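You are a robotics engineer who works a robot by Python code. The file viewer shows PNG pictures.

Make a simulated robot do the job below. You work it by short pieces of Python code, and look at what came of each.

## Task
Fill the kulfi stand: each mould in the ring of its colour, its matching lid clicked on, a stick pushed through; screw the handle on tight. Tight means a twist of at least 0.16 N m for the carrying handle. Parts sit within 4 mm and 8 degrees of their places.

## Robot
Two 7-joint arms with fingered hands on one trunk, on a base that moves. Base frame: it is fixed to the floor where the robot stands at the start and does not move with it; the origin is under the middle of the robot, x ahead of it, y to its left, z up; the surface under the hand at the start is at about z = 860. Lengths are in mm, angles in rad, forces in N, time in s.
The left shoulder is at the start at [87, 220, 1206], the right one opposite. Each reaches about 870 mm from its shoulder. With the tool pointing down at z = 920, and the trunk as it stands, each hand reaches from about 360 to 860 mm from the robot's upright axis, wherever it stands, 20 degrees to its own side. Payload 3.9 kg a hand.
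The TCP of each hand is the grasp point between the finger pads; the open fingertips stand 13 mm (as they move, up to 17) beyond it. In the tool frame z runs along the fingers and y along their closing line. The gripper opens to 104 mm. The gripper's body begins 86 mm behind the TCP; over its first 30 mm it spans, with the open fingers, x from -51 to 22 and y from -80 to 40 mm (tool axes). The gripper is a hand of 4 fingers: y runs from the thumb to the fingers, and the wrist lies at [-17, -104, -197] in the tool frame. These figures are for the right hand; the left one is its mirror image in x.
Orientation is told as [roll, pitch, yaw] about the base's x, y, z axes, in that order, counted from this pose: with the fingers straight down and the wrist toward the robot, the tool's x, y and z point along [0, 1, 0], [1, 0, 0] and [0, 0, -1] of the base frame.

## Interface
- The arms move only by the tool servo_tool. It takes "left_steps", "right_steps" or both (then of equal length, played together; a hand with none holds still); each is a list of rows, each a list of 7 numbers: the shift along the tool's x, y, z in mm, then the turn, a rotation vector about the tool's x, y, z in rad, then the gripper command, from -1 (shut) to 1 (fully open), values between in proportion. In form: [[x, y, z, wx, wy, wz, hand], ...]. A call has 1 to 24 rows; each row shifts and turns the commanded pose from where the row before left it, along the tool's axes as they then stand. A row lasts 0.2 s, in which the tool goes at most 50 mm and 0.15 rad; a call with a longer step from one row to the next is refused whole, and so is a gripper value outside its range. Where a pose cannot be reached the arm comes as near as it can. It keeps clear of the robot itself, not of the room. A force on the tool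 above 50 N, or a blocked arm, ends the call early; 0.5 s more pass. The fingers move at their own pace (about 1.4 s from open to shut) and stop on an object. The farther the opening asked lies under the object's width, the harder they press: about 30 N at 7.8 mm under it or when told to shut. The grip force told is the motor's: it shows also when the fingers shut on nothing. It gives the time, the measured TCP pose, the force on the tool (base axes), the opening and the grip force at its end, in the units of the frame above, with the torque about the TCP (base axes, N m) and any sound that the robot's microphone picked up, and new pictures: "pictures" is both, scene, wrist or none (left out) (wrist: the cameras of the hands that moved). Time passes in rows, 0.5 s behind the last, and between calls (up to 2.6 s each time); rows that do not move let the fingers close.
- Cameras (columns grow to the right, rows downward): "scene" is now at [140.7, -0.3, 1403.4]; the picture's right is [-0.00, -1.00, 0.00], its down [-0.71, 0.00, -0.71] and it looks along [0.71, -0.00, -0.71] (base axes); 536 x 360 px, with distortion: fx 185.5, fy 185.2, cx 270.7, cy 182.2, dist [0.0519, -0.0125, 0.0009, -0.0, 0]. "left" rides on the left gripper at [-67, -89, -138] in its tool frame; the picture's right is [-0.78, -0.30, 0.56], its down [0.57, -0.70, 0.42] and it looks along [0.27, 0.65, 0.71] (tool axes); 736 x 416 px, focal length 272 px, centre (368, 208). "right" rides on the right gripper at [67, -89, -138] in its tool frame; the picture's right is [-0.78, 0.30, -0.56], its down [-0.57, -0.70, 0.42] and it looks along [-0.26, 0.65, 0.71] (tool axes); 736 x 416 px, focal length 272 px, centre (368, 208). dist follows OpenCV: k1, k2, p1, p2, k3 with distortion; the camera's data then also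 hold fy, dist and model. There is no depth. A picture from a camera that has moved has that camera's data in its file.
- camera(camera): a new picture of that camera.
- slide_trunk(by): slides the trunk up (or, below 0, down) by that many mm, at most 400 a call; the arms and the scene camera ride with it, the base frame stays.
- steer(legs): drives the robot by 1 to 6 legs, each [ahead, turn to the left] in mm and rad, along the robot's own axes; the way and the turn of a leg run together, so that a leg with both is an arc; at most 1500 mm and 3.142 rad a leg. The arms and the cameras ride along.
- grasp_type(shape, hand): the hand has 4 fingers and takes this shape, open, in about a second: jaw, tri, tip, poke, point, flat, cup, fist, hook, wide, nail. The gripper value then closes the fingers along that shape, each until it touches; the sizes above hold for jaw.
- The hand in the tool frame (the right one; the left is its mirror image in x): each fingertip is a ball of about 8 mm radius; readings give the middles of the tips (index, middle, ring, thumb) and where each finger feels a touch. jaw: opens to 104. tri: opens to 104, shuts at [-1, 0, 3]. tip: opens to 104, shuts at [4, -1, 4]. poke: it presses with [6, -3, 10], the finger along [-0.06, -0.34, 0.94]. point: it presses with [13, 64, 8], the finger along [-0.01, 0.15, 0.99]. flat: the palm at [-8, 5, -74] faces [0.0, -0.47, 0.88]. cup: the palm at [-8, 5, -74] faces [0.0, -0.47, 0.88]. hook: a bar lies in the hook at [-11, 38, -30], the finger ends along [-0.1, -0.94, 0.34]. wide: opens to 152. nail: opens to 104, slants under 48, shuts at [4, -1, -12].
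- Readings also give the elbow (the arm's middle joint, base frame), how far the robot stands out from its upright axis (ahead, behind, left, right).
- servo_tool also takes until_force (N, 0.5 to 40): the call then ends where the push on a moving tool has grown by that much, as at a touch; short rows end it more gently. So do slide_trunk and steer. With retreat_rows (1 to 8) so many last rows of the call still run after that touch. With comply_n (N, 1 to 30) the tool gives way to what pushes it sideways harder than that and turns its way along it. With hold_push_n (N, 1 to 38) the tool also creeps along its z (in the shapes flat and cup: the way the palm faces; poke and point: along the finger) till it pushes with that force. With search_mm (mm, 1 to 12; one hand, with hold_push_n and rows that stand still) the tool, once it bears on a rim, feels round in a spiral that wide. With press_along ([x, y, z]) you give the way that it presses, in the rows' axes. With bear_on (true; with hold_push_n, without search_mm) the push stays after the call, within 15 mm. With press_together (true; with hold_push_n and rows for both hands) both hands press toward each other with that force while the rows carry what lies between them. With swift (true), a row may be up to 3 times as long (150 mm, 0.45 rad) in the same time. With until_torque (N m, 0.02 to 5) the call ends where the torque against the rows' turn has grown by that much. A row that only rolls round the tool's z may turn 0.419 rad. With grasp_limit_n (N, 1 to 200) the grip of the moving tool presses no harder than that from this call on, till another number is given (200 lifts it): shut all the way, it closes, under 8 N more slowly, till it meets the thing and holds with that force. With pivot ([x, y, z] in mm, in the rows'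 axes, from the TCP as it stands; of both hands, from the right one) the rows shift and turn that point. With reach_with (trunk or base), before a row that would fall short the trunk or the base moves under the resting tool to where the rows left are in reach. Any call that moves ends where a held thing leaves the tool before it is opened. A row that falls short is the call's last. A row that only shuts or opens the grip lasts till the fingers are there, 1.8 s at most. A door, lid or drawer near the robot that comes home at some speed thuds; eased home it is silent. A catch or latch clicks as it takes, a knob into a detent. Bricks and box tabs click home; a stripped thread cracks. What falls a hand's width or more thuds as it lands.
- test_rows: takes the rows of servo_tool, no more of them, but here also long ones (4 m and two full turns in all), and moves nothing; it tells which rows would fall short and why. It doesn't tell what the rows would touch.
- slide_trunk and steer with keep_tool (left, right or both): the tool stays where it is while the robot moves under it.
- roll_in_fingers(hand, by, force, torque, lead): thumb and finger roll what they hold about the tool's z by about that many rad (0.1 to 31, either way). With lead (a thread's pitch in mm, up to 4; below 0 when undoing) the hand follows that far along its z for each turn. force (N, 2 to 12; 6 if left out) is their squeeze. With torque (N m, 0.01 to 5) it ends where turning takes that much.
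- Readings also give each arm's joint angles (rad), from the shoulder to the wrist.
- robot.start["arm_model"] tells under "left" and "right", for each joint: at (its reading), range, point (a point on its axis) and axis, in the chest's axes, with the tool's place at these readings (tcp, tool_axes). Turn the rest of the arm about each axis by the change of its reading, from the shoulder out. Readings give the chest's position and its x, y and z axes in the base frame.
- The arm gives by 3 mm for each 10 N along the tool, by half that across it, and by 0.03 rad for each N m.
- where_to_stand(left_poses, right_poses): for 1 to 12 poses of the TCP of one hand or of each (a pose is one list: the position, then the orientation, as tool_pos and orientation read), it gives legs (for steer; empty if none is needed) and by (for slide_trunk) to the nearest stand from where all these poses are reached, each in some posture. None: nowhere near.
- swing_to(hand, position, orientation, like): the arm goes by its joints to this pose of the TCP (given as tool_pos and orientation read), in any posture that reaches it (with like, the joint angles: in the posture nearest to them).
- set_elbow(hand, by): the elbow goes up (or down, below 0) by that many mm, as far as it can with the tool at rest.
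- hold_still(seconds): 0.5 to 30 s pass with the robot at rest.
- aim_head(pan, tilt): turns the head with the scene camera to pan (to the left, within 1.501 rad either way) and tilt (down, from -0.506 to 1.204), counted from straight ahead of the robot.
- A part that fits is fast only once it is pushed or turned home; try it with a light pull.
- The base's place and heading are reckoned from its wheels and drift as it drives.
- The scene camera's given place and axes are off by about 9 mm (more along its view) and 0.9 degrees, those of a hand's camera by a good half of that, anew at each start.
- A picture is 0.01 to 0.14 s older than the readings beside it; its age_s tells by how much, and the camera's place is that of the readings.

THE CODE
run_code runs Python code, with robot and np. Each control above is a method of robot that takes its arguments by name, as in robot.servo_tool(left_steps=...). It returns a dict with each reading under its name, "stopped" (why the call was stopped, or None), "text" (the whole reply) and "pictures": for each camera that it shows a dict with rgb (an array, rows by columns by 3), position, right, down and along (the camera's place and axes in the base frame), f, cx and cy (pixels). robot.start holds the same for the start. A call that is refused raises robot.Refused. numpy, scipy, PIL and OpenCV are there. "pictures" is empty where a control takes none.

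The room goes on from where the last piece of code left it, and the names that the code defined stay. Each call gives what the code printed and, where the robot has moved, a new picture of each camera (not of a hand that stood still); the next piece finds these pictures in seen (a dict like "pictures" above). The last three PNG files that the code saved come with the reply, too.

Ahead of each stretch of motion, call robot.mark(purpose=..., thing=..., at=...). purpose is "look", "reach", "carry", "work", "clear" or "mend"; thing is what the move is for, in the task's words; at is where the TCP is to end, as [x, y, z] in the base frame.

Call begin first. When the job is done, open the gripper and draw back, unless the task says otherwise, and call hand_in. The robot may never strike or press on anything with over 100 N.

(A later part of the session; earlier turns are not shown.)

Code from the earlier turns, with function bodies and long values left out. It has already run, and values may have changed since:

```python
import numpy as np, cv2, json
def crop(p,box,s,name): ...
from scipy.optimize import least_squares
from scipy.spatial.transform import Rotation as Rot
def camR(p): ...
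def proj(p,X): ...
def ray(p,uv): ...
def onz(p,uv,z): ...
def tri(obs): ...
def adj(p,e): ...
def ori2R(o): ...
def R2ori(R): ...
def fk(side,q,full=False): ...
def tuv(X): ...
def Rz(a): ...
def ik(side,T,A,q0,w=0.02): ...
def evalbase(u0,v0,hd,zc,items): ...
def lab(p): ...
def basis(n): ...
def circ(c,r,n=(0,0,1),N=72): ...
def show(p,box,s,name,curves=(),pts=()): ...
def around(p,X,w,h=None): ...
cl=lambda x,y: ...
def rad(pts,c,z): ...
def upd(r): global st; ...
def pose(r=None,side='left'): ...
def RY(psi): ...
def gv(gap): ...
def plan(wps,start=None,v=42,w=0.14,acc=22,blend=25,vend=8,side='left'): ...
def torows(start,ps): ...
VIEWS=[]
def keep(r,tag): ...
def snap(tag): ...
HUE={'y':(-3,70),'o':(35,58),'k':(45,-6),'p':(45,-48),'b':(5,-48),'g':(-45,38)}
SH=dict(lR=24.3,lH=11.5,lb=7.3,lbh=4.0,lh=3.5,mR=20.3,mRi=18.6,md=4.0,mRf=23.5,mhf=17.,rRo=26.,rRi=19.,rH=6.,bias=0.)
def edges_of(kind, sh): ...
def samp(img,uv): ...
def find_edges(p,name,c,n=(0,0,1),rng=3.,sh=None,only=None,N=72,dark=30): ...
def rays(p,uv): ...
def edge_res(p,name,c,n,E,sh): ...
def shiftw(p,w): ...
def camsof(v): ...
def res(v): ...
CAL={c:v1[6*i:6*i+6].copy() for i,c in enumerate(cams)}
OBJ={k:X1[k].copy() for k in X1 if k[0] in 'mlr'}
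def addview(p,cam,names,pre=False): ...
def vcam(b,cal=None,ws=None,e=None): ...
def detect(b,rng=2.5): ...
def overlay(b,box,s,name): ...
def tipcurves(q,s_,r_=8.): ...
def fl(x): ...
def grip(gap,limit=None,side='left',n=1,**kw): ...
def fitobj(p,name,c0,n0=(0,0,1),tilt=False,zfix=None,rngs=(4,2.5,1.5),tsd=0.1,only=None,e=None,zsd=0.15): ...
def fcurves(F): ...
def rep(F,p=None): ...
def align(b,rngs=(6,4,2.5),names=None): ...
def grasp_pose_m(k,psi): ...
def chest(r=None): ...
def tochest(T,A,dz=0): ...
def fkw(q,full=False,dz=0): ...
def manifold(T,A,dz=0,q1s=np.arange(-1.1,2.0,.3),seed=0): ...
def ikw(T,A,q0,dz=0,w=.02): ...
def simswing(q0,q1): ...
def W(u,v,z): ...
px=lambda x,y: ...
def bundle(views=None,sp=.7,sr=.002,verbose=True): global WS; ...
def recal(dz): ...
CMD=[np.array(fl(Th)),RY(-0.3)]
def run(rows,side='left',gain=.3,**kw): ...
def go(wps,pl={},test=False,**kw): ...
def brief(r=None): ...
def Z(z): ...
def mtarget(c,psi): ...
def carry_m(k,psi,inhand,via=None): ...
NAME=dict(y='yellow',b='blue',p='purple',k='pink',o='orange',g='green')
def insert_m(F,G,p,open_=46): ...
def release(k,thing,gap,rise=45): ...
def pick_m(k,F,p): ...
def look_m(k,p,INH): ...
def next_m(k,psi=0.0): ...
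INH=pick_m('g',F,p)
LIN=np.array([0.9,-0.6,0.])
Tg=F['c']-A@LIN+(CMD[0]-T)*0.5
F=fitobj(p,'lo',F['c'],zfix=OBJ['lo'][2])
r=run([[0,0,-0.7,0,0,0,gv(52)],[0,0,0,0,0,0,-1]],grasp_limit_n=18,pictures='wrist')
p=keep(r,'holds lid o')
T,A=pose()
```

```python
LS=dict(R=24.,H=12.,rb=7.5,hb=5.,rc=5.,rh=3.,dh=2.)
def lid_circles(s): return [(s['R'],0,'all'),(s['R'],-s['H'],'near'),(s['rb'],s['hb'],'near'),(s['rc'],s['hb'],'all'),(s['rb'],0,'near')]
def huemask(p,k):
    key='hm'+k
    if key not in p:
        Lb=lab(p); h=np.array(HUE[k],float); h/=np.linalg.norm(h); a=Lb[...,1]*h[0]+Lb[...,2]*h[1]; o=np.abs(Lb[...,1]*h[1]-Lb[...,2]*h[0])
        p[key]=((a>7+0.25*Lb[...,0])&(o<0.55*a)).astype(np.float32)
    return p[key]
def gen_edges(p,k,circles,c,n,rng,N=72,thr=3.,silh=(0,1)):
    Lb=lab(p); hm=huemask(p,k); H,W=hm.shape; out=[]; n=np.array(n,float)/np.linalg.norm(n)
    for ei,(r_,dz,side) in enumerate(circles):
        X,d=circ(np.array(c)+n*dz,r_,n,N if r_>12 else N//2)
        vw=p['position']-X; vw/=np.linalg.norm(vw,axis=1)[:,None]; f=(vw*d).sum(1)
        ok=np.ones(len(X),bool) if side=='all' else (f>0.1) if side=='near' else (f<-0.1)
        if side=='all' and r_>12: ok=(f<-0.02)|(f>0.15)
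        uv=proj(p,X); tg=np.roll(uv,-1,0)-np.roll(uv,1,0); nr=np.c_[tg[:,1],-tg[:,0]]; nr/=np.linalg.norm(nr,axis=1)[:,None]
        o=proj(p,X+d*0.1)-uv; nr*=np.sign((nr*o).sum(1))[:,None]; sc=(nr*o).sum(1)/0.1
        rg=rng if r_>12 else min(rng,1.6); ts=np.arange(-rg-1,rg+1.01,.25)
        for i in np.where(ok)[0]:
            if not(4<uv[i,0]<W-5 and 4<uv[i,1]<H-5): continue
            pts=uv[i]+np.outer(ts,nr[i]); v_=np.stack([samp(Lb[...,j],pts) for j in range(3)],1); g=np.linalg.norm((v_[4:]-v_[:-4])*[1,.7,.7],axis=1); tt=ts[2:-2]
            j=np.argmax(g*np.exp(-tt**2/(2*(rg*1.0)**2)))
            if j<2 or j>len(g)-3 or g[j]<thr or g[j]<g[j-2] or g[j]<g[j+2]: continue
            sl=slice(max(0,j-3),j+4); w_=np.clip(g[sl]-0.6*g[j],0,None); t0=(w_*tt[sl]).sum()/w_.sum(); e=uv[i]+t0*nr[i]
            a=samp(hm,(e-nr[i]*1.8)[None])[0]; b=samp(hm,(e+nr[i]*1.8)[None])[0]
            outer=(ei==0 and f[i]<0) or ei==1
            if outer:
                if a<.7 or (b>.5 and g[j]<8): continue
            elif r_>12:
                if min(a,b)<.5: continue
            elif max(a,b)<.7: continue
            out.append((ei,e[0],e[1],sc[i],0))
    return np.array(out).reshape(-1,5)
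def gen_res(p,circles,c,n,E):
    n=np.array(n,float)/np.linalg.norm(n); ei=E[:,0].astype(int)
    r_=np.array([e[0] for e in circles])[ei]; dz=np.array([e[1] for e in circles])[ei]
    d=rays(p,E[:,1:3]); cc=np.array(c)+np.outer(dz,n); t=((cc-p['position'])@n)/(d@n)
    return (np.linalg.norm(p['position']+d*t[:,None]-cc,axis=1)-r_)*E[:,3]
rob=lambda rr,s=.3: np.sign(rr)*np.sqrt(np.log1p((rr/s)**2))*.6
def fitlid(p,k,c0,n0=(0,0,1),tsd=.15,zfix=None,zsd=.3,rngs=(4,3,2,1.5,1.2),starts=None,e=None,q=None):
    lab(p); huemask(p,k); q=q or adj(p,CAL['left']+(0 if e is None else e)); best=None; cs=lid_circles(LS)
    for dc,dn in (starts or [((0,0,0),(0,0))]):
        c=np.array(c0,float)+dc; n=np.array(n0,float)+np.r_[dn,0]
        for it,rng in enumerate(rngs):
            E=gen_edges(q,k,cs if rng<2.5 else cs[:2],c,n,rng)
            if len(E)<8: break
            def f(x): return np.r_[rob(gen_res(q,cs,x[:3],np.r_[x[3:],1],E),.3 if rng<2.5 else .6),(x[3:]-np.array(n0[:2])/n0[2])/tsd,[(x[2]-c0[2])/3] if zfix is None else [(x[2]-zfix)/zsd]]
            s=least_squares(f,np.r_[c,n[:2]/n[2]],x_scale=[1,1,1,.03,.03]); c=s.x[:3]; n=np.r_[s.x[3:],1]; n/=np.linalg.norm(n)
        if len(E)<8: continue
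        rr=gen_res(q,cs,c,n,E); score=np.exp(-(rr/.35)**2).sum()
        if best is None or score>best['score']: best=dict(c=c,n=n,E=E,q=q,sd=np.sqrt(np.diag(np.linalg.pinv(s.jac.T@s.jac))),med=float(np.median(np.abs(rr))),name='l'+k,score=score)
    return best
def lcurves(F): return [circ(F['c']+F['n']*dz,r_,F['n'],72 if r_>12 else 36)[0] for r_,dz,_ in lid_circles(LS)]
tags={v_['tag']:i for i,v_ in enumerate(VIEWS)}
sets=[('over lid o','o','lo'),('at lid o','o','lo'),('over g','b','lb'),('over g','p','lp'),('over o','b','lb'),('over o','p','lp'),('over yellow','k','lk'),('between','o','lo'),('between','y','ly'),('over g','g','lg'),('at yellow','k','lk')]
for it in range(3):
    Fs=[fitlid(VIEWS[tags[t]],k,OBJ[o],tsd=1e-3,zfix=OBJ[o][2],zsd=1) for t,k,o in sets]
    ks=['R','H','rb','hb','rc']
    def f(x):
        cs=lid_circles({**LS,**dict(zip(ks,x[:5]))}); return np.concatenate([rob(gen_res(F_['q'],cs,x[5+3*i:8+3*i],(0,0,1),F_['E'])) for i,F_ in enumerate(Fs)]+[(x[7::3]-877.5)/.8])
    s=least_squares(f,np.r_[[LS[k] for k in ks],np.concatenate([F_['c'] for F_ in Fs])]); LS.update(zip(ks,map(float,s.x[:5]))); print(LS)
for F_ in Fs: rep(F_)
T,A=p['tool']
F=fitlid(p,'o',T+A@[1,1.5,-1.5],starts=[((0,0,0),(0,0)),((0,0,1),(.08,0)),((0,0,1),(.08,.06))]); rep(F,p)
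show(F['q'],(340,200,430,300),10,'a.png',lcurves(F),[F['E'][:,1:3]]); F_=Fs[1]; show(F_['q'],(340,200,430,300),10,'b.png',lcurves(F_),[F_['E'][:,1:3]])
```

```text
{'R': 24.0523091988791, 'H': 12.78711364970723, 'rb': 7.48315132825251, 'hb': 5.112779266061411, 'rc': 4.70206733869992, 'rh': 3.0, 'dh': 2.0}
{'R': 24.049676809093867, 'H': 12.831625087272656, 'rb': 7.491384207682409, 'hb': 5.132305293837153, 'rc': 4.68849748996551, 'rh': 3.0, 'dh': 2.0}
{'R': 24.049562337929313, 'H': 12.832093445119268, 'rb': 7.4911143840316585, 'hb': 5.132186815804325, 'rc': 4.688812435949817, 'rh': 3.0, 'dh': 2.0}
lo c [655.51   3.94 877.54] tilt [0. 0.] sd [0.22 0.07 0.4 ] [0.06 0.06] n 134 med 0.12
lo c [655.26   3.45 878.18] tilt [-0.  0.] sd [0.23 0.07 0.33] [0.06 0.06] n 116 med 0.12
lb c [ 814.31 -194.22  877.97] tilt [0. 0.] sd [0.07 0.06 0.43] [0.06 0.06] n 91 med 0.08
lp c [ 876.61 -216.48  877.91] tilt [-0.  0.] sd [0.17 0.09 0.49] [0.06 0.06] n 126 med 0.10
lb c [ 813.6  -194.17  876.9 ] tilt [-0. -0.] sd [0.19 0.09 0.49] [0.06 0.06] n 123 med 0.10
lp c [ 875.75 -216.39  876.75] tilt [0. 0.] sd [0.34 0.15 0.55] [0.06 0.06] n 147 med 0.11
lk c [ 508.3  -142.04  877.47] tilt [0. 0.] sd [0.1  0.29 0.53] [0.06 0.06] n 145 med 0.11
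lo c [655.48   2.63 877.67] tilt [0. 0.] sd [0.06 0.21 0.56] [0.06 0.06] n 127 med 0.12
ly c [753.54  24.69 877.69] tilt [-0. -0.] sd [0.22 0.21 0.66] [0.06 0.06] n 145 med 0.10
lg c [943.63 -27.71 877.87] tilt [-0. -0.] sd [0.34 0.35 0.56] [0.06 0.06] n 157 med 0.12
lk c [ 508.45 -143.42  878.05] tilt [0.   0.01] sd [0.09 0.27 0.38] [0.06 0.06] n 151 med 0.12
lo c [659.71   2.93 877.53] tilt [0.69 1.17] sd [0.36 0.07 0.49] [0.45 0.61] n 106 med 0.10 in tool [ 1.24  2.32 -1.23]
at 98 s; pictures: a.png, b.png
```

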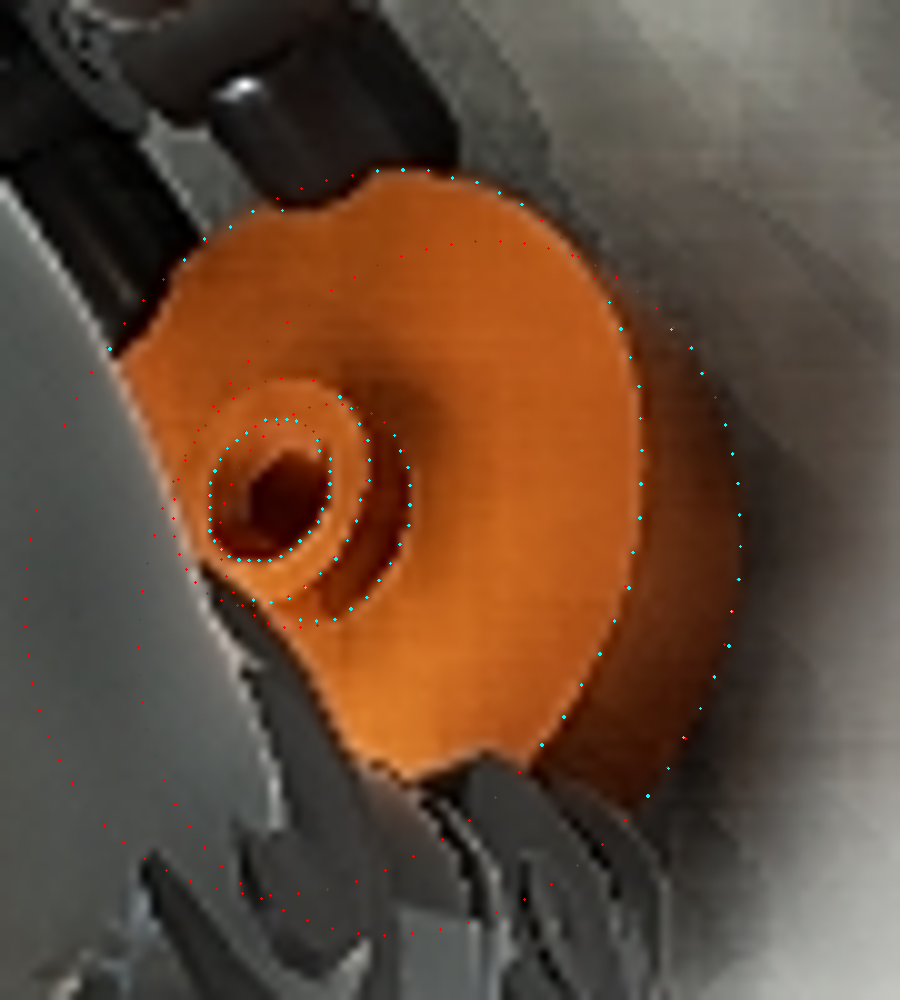

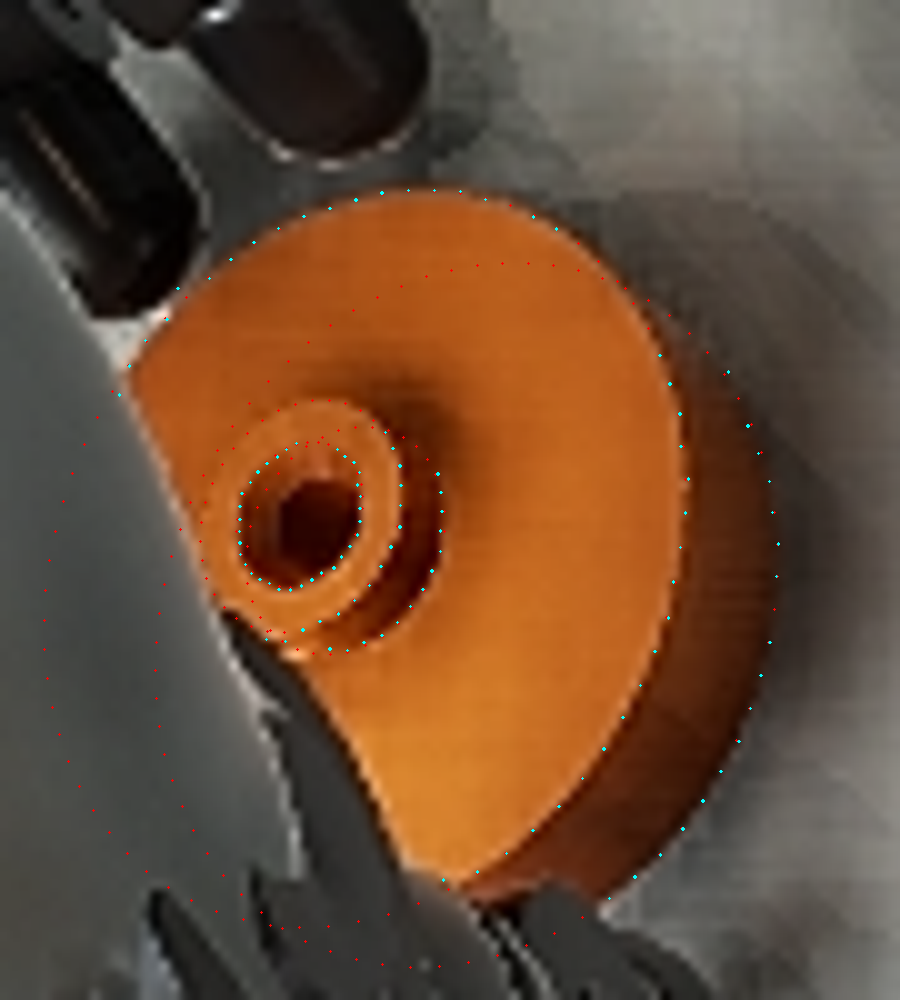

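```python
ZR=946.9
ST={k:np.r_[OBJ['r'+k+'2'][:2],ZR] for k in 'ybpkog'}
def carry_l(k,psi,inhand,via=None,zh=998):
    A=RY(psi); T0=CMD[0].copy(); Tt=ST[k]+Z(2.5)-A@inhand
    robot.mark(purpose="carry",thing=NAME[k]+" lid onto its mould",at=fl(Tt))
    d=np.r_[(Tt-T0)[:2],0]; d/=np.linalg.norm(d)
    wp=[(T0+Z(40),None,None)]+(via or [(np.r_[(T0+d*70)[:2],990],None,None)])+[(np.r_[(Tt-d*20)[:2],zh+10],A,None),(np.r_[Tt[:2],zh],A,None)]
    pl=dict(blend=[25]+[45]*(len(wp)-3)+[12],acc=15,vend=5)
    if not go(wp,pl=pl,test=True): return None
    r=go(wp,pl=pl,pictures='wrist'); brief(); return keep(r,'lid '+k+' over')
def fitmoulds(p,ks,zsd=1.):
    q=adj(p,CAL['left']); lab(p); q['lab']=p['lab']; C={k:ST[k].copy() for k in ks}; z=ZR
    for rng in (4,2.5,1.5,1.5):
        Es={k:find_edges(q,'m'+k,C[k],rng=rng,only=[0,1,2],dark=18) for k in ks}; Es={k:E for k,E in Es.items() if len(E)>=14}; kk=list(Es)
        def f(x): return np.concatenate([rob(edge_res(q,'m'+k,np.r_[x[1+2*i:3+2*i],x[0]],(0,0,1),Es[k],SH),.3 if rng<2 else .8) for i,k in enumerate(kk)]+[[(x[0]-ZR)/zsd]]+[(lambda d:(d-d.mean(0)).ravel()/.6)(x[1:].reshape(-1,2)-[ST[k][:2] for k in kk])])
        s=least_squares(f,np.r_[z,np.concatenate([C[k][:2] for k in kk])]); z=s.x[0]; dm=(s.x[1:].reshape(-1,2)-[ST[k][:2] for k in kk]).mean(0)
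        for k in ks: C[k]=np.r_[s.x[1+2*kk.index(k):3+2*kk.index(k)],z] if k in kk else np.r_[ST[k][:2]+dm,z]
    sd=np.sqrt(np.diag(np.linalg.pinv(s.jac.T@s.jac)))
    print('rim z %.2f sd %.2f'%(z,sd[0]),{k:((C[k]-ST[k])[:2].round(1).tolist(),len(Es[k]),round(float(np.median(np.abs(edge_res(q,'m'+k,C[k],(0,0,1),Es[k],SH)))),2)) for k in kk})
    return C,Es,q
def look_l(k,p,INH,bare):
    T,A=p['tool']; L_=fitlid(p,k,T+A@INH,zfix=T[2]-INH[2],zsd=.7,tsd=.06); rep(L_,p)
    C,Es,q=fitmoulds(p,bare)
    cv_=lcurves(L_)+[circ(C[j]+Z(dz),r_)[0] for j in bare for r_,dz,_,_ in edges_of('m',SH)[:3]]
    show(q,(330,150,560,380),5,'a.png',cv_,[L_['E'][:,1:3]]+[E[:,1:3] for E in Es.values()])
    print('lid bottom - rim',(L_['c']-L_['n']*LS['H']-C[k])); return L_,C[k]
INH=np.array([1.2,2.2,-1.2])
p=carry_l('o',-0.2,INH); L_,M=look_l('o',p,INH,'ybpkog')
```

```text
12 every row is in reach
t 101.1 | pos [783.5 264.8 998. ] -cmd [-0.3  0.3  0. ] rp [-0.002, -0.001] psi -0.194 | F [-0.1, 0.3, -0.7] T [-0.02, -0.02, 0.0] | gap 39.0 grip 18.2 | q [-0.19, 1.04, 0.64, 1.71, 1.19, -1.38, -0.18] elb [ 223.  478. 1068.] chest 1199.8
    tips [[-9.6, 28.6, 4.1], [11.1, 29.4, 4.2], [30.0, -4.3, -63.4], [-0.2, -26.7, 2.0]] touch [[-8.6, 23.5, 4.2], [10.2, 23.6, 3.9], None, [0.5, -21.4, 2.8]]
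lo c [785.87 265.3  998.07] tilt [1.55 0.03] sd [0.31 0.08 0.42] [0.48 0.65] n 102 med 0.14 in tool [ 1.67  1.75 -0.07]
rim z 945.67 sd 0.32 {'y': ([0.8, 1.1], 99, 0.17), 'b': ([0.8, 0.5], 90, 0.14), 'k': ([-0.4, 0.0], 99, 0.12), 'o': ([-0.4, 0.7], 33, 0.1)}
lid bottom - rim [-0.53  0.34 39.57]
at 101 s; pictures: scene, left, a.png
```

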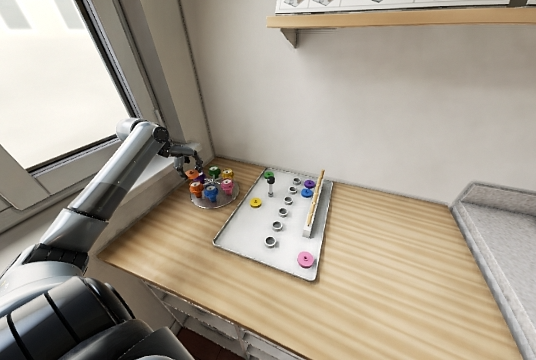

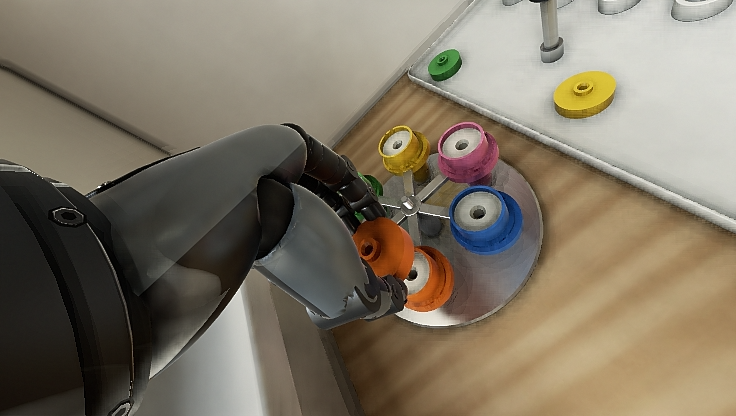

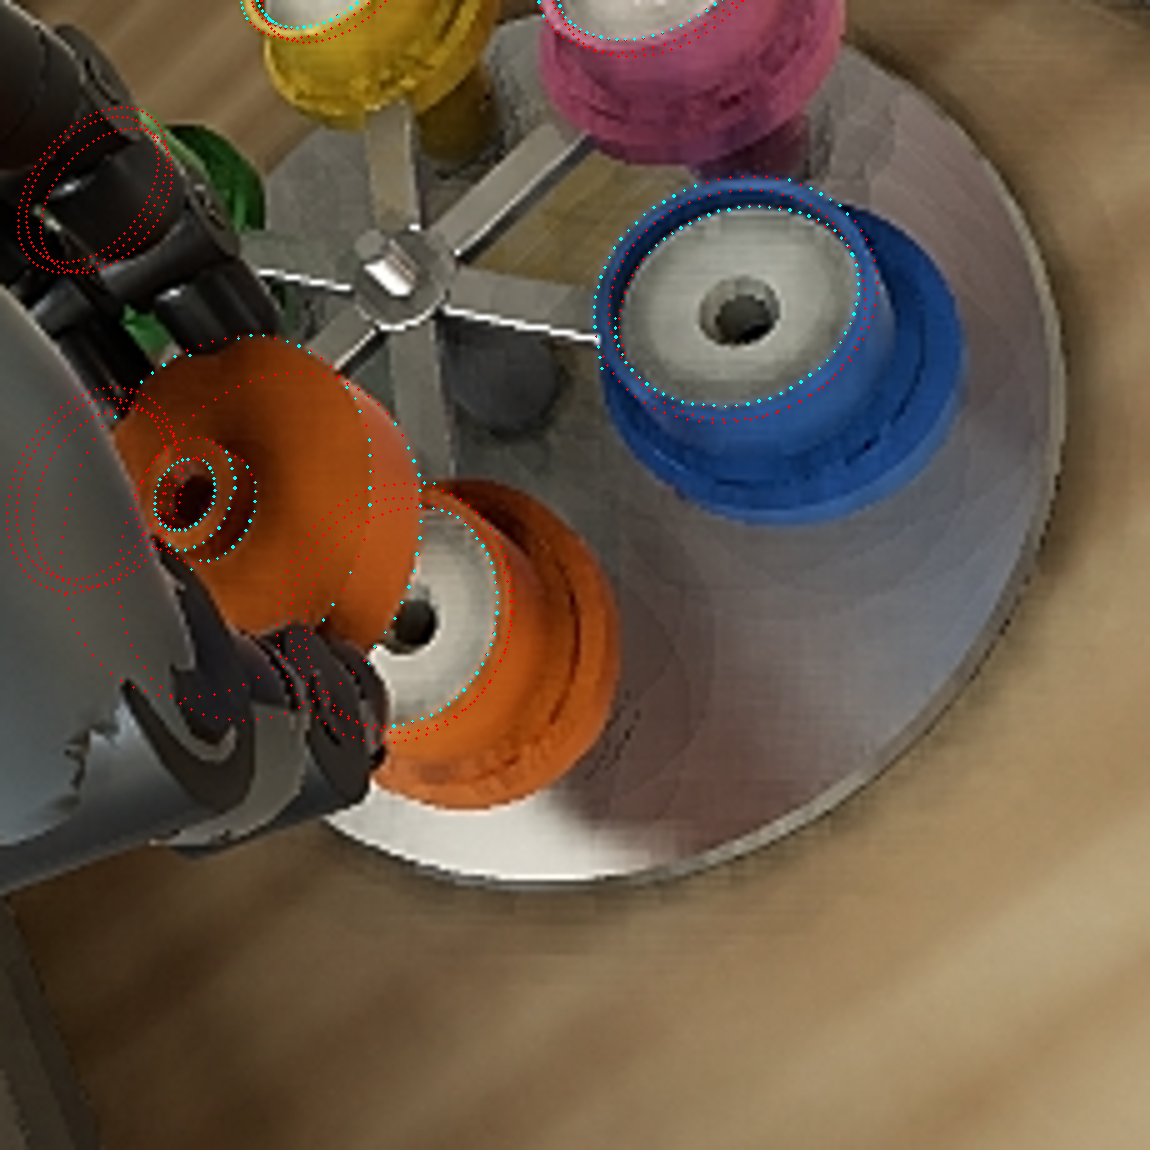

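```python
def lid_target(L_,M,p,level=.7):
    T,A=p['tool']; Rl=Rot.from_rotvec(level*np.cross(L_['n'],[0,0,1])).as_matrix()
    bot=L_['c']-L_['n']*LS['H']*0.7          # a point inside the skirt
    Tt=M+Z(LS['H']*0.3)-Rl@(bot-T)           # skirt's edge level with the rim
    return Tt+(CMD[0]-T)*0.7,Rl@CMD[1]
Tt,A=lid_target(L_,M,p); print(Tt)
r=go([(Tt+Z(25),A,None),(Tt+Z(3),None,None)],pl=dict(v=16,acc=10,vend=3,blend=5)); brief()
r=go([(Tt-Z(14),A,None)],pl=dict(v=2,vend=2),until_force=5,pictures='wrist'); brief(); p=keep(r,'lid o touch')
print('depth',Tt[2]-pose()[0][2])
T,A=p['tool']; L2=fitlid(p,'o',T+A@INH,zfix=T[2]-INH[2],zsd=1.5,tsd=.06); rep(L2,p)
show(L2['q'],(330,190,460,330),8,'a.png',lcurves(L2),[L2['E'][:,1:3]])
```

```text
[783.97 264.28 958.39]
t 102.5 | pos [785.1 264.2 960.4] -cmd [ 0.8 -0.1 -0.7] rp [0.009, -0.018] psi -0.201 | F [0.4, 0.6, -0.2] T [-0.03, -0.02, 0.02] | gap 39.0 grip 18.1 | q [-0.21, 0.98, 0.6, 1.71, 1.15, -1.3, -0.22] elb [ 212.  467. 1054.] chest 1199.8
    tips [[-9.6, 28.6, 4.1], [11.1, 29.4, 4.2], [30.0, -4.3, -63.4], [-0.2, -26.7, 2.0]] touch [[-8.4, 22.2, 4.1], [9.9, 24.4, 4.3], None, [1.2, -20.5, 2.2]]
t 105.0 | pos [785.1 264.5 948.4] -cmd [ 0.7  0.2 -0. ] rp [0.009, -0.016] psi -0.201 | F [0.7, 0.4, 1.1] T [0.0, 0.03, -0.01] | gap 39.6 grip 18.1 | q [-0.22, 0.96, 0.58, 1.7, 1.14, -1.28, -0.23] elb [ 213.  465. 1050.] chest 1199.8
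    tips [[-9.6, 28.6, 4.1], [11.2, 29.2, 2.4], [30.0, -4.3, -63.4], [-0.4, -27.0, 3.2]] touch [[-7.9, 22.6, 4.0], [9.7, 24.1, 3.6], None, [0.8, -21.9, 3.0]]
    STOP stopped in row 9 (left hand): the force on the tool changed by as much as was asked; the commanded pose now li
    heard : snap
depth 9.993406166997943
lo c [787.53 263.59 950.34] tilt [0.02 0.35] sd [0.38 0.08 0.5 ] [0.48 0.67] n 98 med 0.12 in tool [ 0.54  2.57 -1.89]
at 105 s; pictures: scene, left, a.png
```

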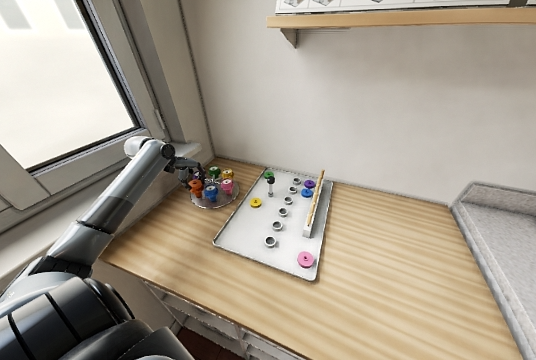

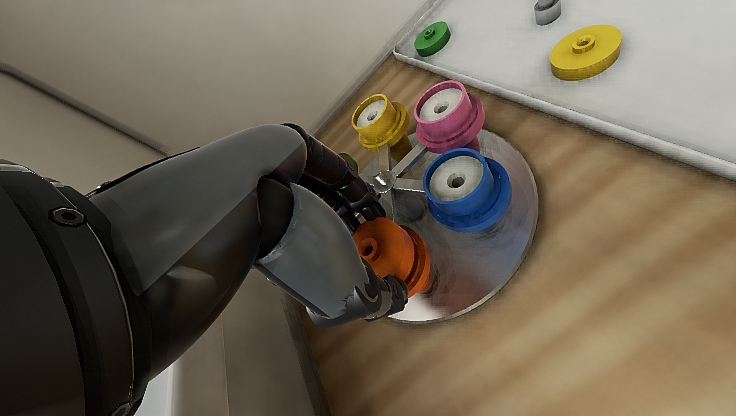

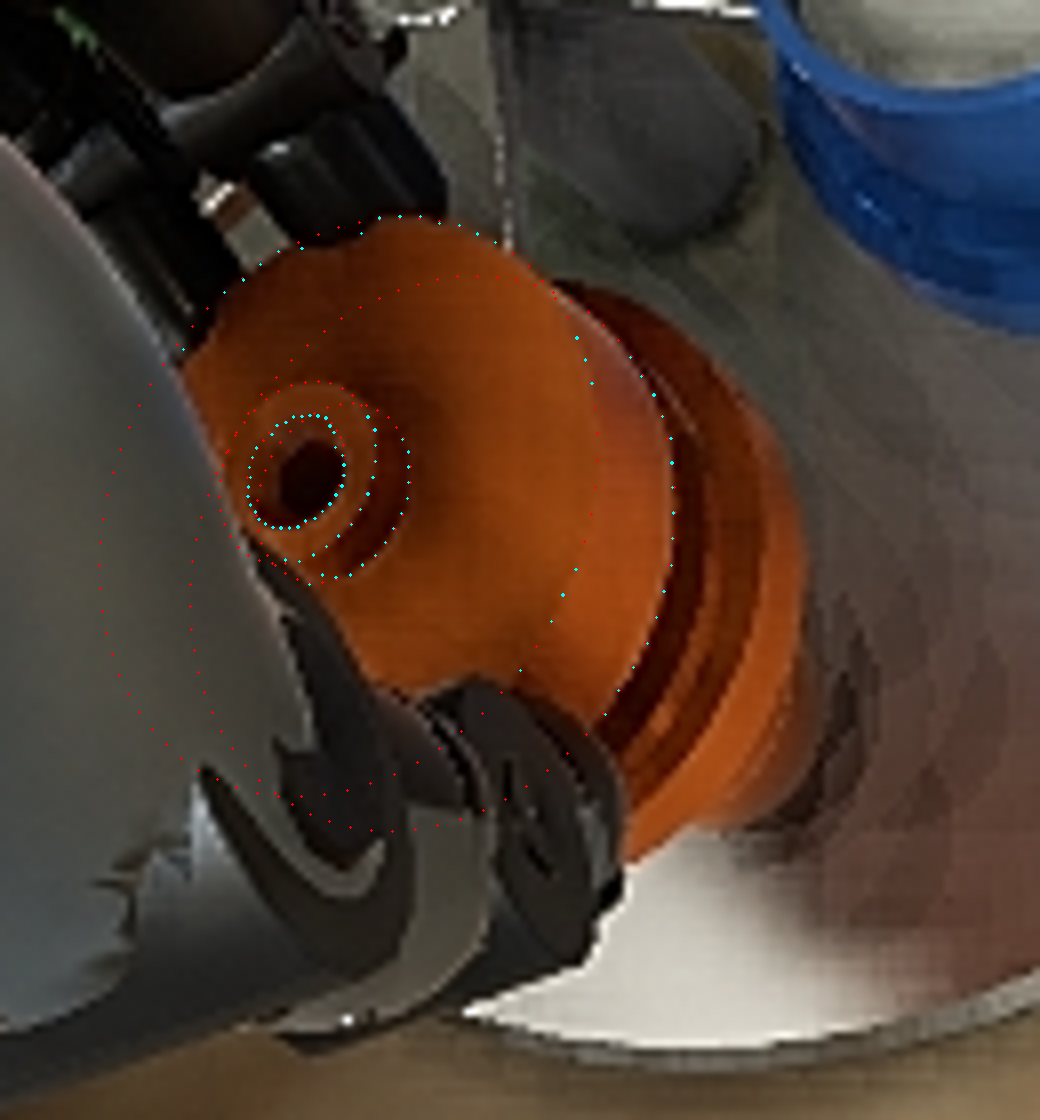

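```python
robot.mark(purpose="work",thing="orange lid, press home and try with a light pull",at=fl(CMD[0]-Z(1)))
T1=CMD[0].copy()
r=go([(T1-Z(6),None,None)],pl=dict(v=1.5,vend=1.5),until_force=10); brief()
z_home=pose()[0][2]
r=go([(np.r_[CMD[0][:2],z_home+6],None,None)],pl=dict(v=3,vend=3),pictures='wrist'); brief(); p=keep(r,'lid o pull')
show(p,(330,190,460,330),8,'a.png')
```

```text
t 106.1 | pos [783.6 264.9 946.7] -cmd [-0.8  0.6  4.3] rp [0.009, -0.021] psi -0.204 | F [-0.3, -1.6, 8.2] T [-0.01, 0.01, -0.01] | gap 39.7 grip 17.4 | q [-0.22, 0.96, 0.59, 1.7, 1.14, -1.27, -0.24] elb [ 214.  463. 1045.] chest 1199.0
    tips [[-9.6, 28.6, 4.1], [11.2, 29.2, 2.4], [30.0, -4.3, -63.4], [0.7, -26.6, 2.2]] touch [[-8.0, 23.3, 4.0], [9.5, 24.0, 3.3], None, [1.3, -22.5, 2.8]]
t 107.3 | pos [783.8 265.4 951.6] -cmd [-0.4  0.7 -0.8] rp [0.006, -0.018] psi -0.2 | F [1.0, -0.9, -0.9] T [-0.04, 0.0, -0.02] | gap 39.7 grip 18.3 | q [-0.22, 0.97, 0.6, 1.71, 1.14, -1.28, -0.23] elb [ 209.  467. 1047.] chest 1199.2
    tips [[-9.6, 28.6, 4.1], [11.2, 29.2, 2.4], [30.0, -4.3, -63.4], [-1.3, -26.9, 2.9]] touch [[-8.1, 23.3, 3.7], [9.9, 23.9, 2.8], None, [0.3, -22.0, 2.8]]
at 107 s; pictures: scene, a.png
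```

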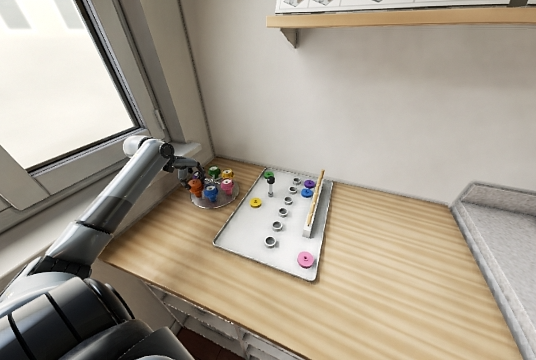

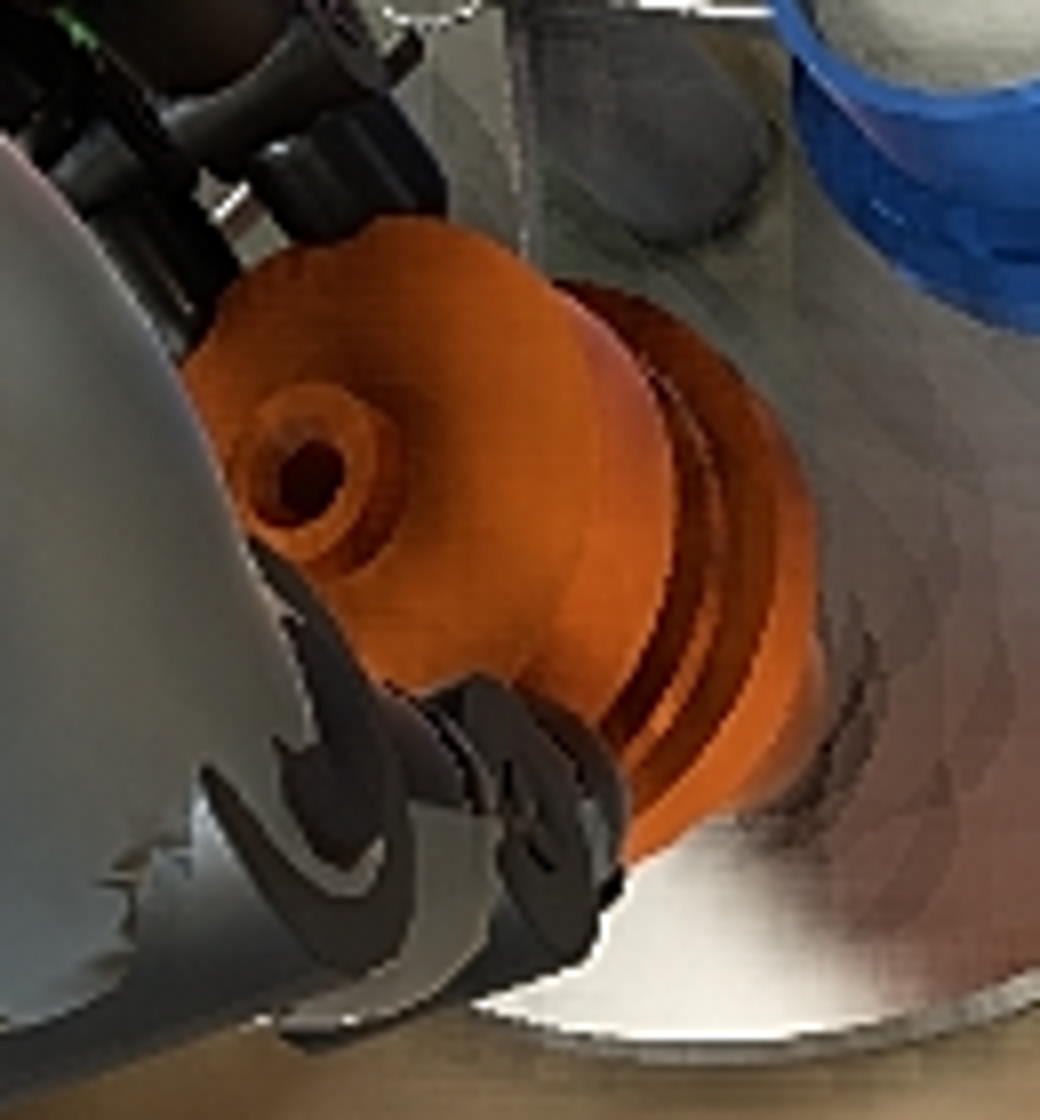

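```python
pa,pb=VIEWS[-2],VIEWS[-1]
for pp in (pa,pb):
    pts=np.array([[410+t,266+0.35*t] for t in np.arange(0,26,1.)]); print(samp(lab(pp)[...,0],pts).round().astype(int))
d=np.abs(pa['rgb'].astype(int)-pb['rgb'].astype(int)).sum(2); show({'rgb':np.clip(np.dstack([d*3]*3),0,255).astype(np.uint8)},(330,190,460,330),7,'a.png')
```

```text
[41 45 11  8 10 10 17 30 27 22 23 22 22 42 40 38 39 39 40 23 22 25 20 26 23 10]
[45 51 14 13 15 15 21 39 37 18 22 25 24 24 28 49 46 45 45 45 39 37 40 30 28 29]
at 107 s; pictures: a.png
```

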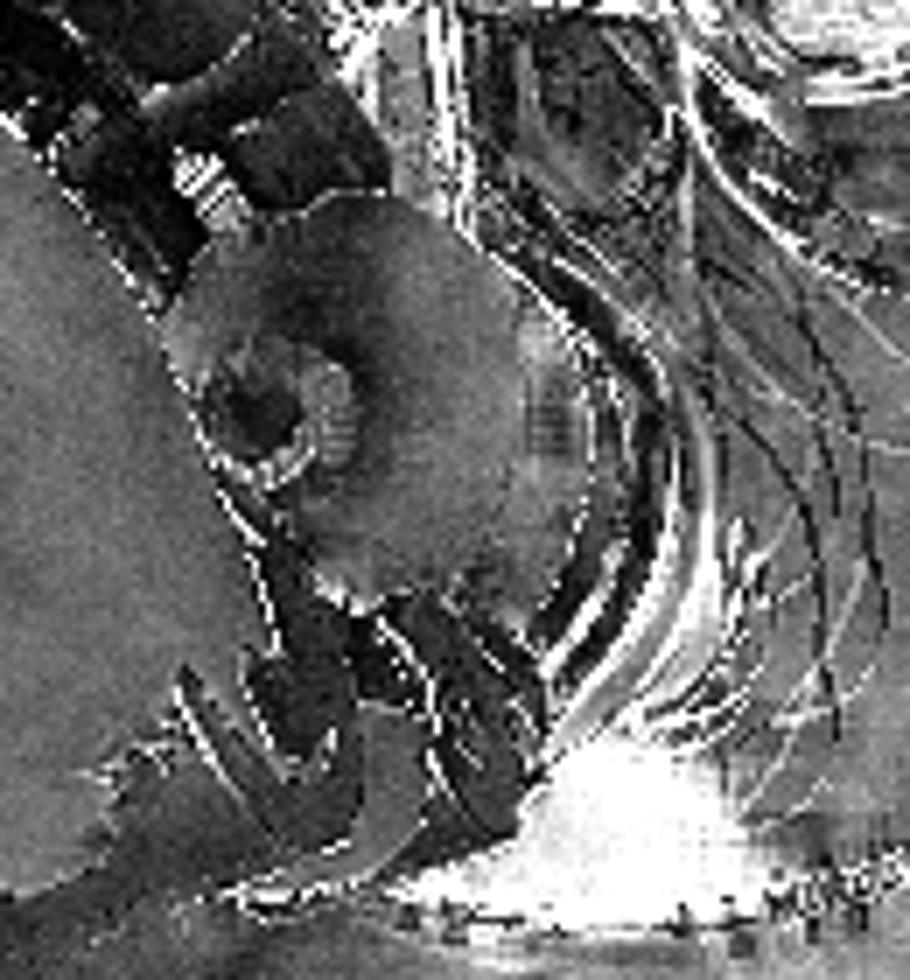

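```python
r=go([(CMD[0]-Z(4.3),None,None)],pl=dict(v=3,vend=3)); brief()
release('o','orange lid',50)
LIN=np.array([1.0,1.5,0.])
def next_l(k,psi,via=None,gap=54,zh=42):
    A=RY(psi); Tg=OBJ['l'+k]-A@LIN; T0=CMD[0].copy()
    robot.mark(purpose="reach",thing=NAME[k]+" lid",at=fl(Tg))
    d=np.r_[(Tg-T0)[:2],0]; d/=np.linalg.norm(d)
    wp=[(T0+Z(48),None,None)]+(via or [])+[(np.r_[(Tg-d*15)[:2],990],A,gv(gap)),(Tg+Z(zh),A,None)]; pl=dict(blend=[25]+[40]*len(via or [])+[35])
    if not go(wp+[(Tg,A,None)],pl=dict(blend=25),test=True): return None,None
    r=go(wp,pl=pl,pictures='wrist'); brief(); p=keep(r,'over lid '+k)
    F=fitlid(p,k,OBJ['l'+k],tsd=1e-3,zfix=877.5,zsd=.8); rep(F,p); print(OBJ['l'+k])
    show(F['q'],(260,120,560,400),4,'b.png',lcurves(F),[F['E'][:,1:3]]); return F,p
F,p=next_l('y',0.5)
```

```text
t 108.0 | pos [784.6 263.2 948.5] -cmd [ 0.3 -1.   0.3] rp [0.006, -0.018] psi -0.2 | F [0.4, -0.6, 1.4] T [0.04, 0.06, 0.02] | gap 39.8 grip 18.2 | q [-0.22, 0.96, 0.59, 1.7, 1.14, -1.28, -0.23] elb [ 212.  463. 1047.] chest 1199.2
    tips [[-9.6, 28.6, 4.1], [11.2, 29.2, 2.4], [30.0, -4.3, -63.4], [-1.3, -26.9, 2.9]] touch [[-8.3, 22.7, 3.1], [9.9, 23.9, 3.2], None, [0.9, -22.1, 2.7]]
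t 109.3 | pos [783.7 265.  948.8] -cmd [-0.6  0.8  0.6] rp [0.006, -0.018] psi -0.2 | F [0.21, -0.36, 0.57] T [-0.03, 0.03, 0.0] | gap 49.6 grip 0.0 | q [-0.22, 0.96, 0.59, 1.7, 1.14, -1.28, -0.23] elb [ 211.  465. 1049.] chest 1199.2
11 every row is in reach
t 111.8 | pos [751.8  25.5 918.8] -cmd [ 0.1  1.2 -0.7] rp [0.002, -0.003] psi 0.504 | F [0.2, -0.1, 1.1] T [-0.04, -0.04, 0.0] | gap 52.6 grip 0.2 | q [0.16, 0.87, -0.19, 1.95, 0.32, -1.56, 1.15] elb [ 300.  407. 1015.] chest 1199.2
ly c [754.41  26.72 877.78] tilt [-0. -0.] sd [0.18 0.15 0.38] [0.06 0.06] n 133 med 0.14 in tool [ 0.76  2.64 41.03]
[752.94  24.98 877.79]
at 112 s; pictures: scene, left, b.png
```

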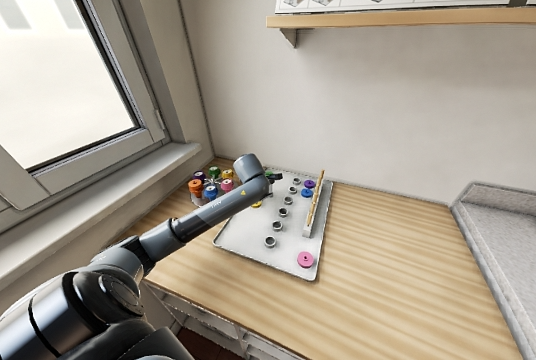

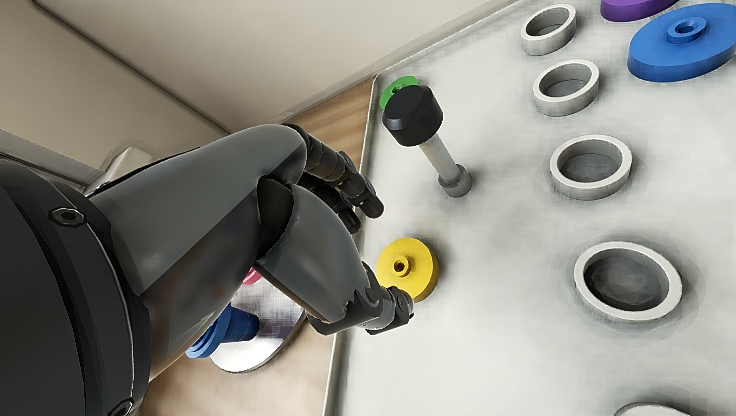

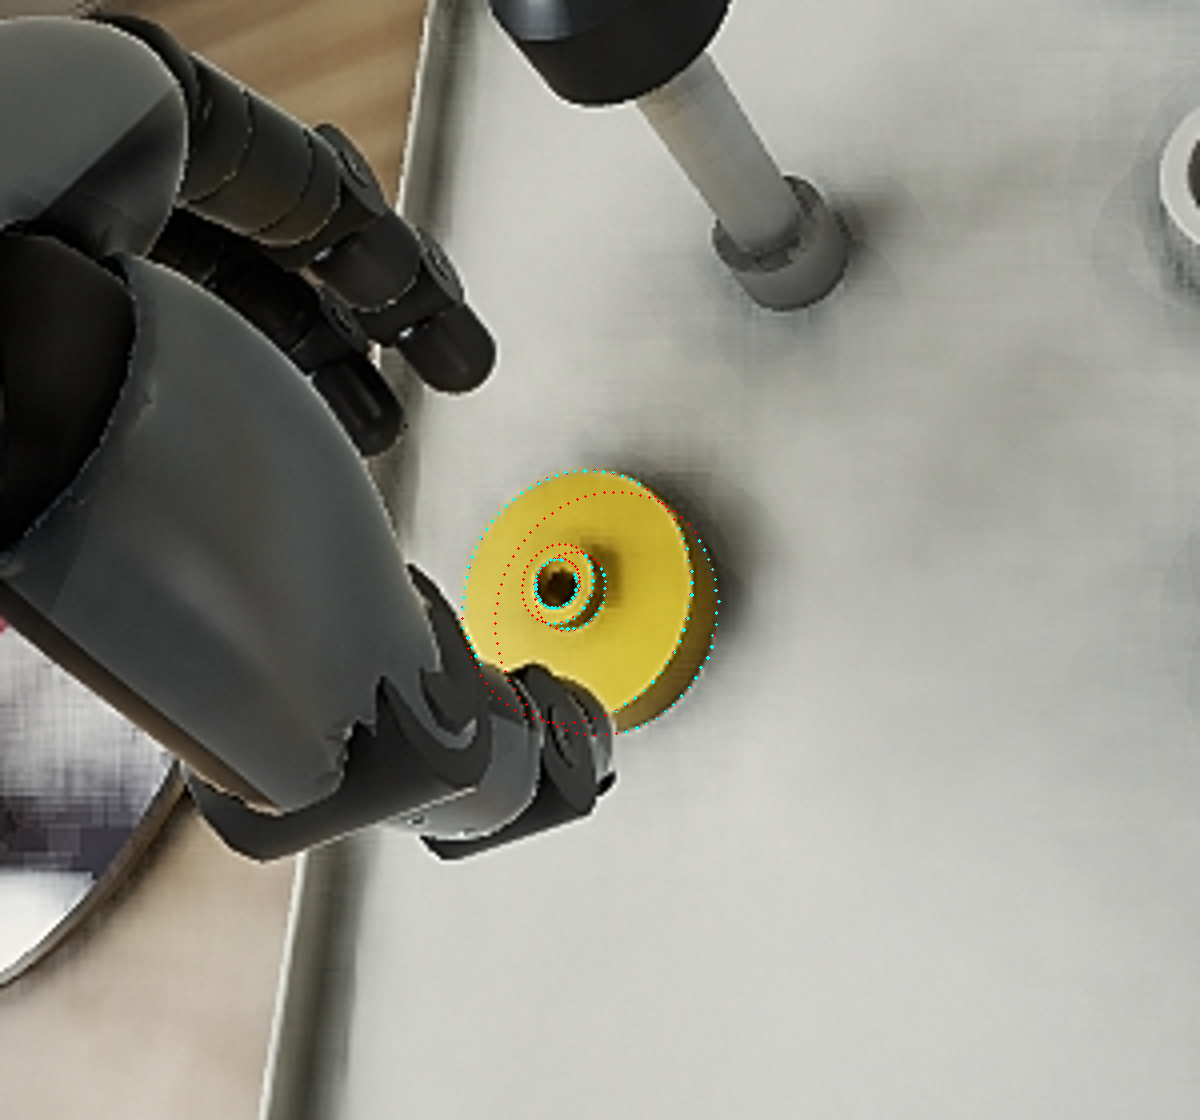

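```python
def pick_l(k,F,p,lin=None):
    lin=LIN if lin is None else lin
    T,A=p['tool']; Tg=F['c']-A@lin-Z(0.6)+(CMD[0]-T)*0.7; A=CMD[1]
    r=go([(Tg+Z(24),A,None),(Tg,None,None)],pl=dict(v=18,vend=3,acc=12,blend=8)); brief()
    if np.linalg.norm(r['left_ft_force'])>4 or r['stopped']: print('contact!'); return None
    r=grip(0,limit=18); brief()
    return np.array([1.2,2.0,pose()[0][2]-F['c'][2]+0.5]) if 36<r['left_finger_gap']<44 else None
INH=pick_l('y',F,p); print(INH)
if INH is not None:
    p=carry_l('y',-0.05,INH,via=[(W(700,315,985),None,None)]); L_,M=look_l('y',p,INH,'ybpkg')
```

```text
t 113.0 | pos [752.2  25.2 876.9] -cmd [-0.5  0.4 -0.5] rp [0.002, -0.003] psi 0.502 | F [-1.0, -0.5, 0.9] T [0.0, 0.02, 0.01] | gap 52.6 grip 0.0 | q [0.12, 0.86, -0.24, 1.89, 0.27, -1.46, 1.18] elb [ 290.  408. 1010.] chest 1198.9
t 114.1 | pos [752.   25.1 877.4] -cmd [-0.7  0.3 -0. ] rp [0.002, -0.003] psi 0.502 | F [0.03, -0.08, 0.23] T [-0.01, -0.01, -0.01] | gap 40.4 grip 17.9 | q [0.12, 0.86, -0.24, 1.89, 0.27, -1.46, 1.18] elb [ 290.  408. 1010.] chest 1198.9
    tips [[-8.7, 28.9, 4.1], [10.9, 28.5, 3.8], [29.8, -6.5, -56.1], [0.4, -28.9, 3.2]] touch [[-8.0, 22.8, 4.2], [9.2, 23.3, 5.0], None, [-0.7, -22.3, 3.6]]
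[1.2  2.   0.12]
11 every row is in reach
t 116.8 | pos [872.  154.5 997.3] -cmd [ 0.6  0.3 -0.5] rp [0.003, 0.0] psi -0.053 | F [-0.4, -1.0, 0.0] T [0.03, 0.0, 0.01] | gap 38.5 grip 12.7 | q [0.26, 1.11, 0.14, 1.49, 0.99, -1.27, 0.13] elb [ 317.  445. 1090.] chest 1198.7
    tips [[-9.6, 27.9, 4.0], [11.1, 26.7, 3.9], [30.5, -4.8, -64.2], [0.4, -28.9, 3.2]] touch [[-8.3, 22.9, 4.1], [8.8, 21.4, 4.5], None, [-1.7, -23.8, 3.2]]
ly c [871.   153.64 997.39] tilt [0.61 0.  ] sd [0.3  0.07 0.41] [0.46 0.6 ] n 102 med 0.16 in tool [-1.19 -0.56 -0.1 ]
rim z 948.36 sd 0.44 {'y': ([-0.7, 0.7], 28, 0.07), 'k': ([-0.9, -0.7], 75, 0.25), 'g': ([-2.3, -0.6], 35, 0.13)}
lid bottom - rim [-1.85 -1.43 36.2 ]
at 117 s; pictures: scene, left, a.png
```

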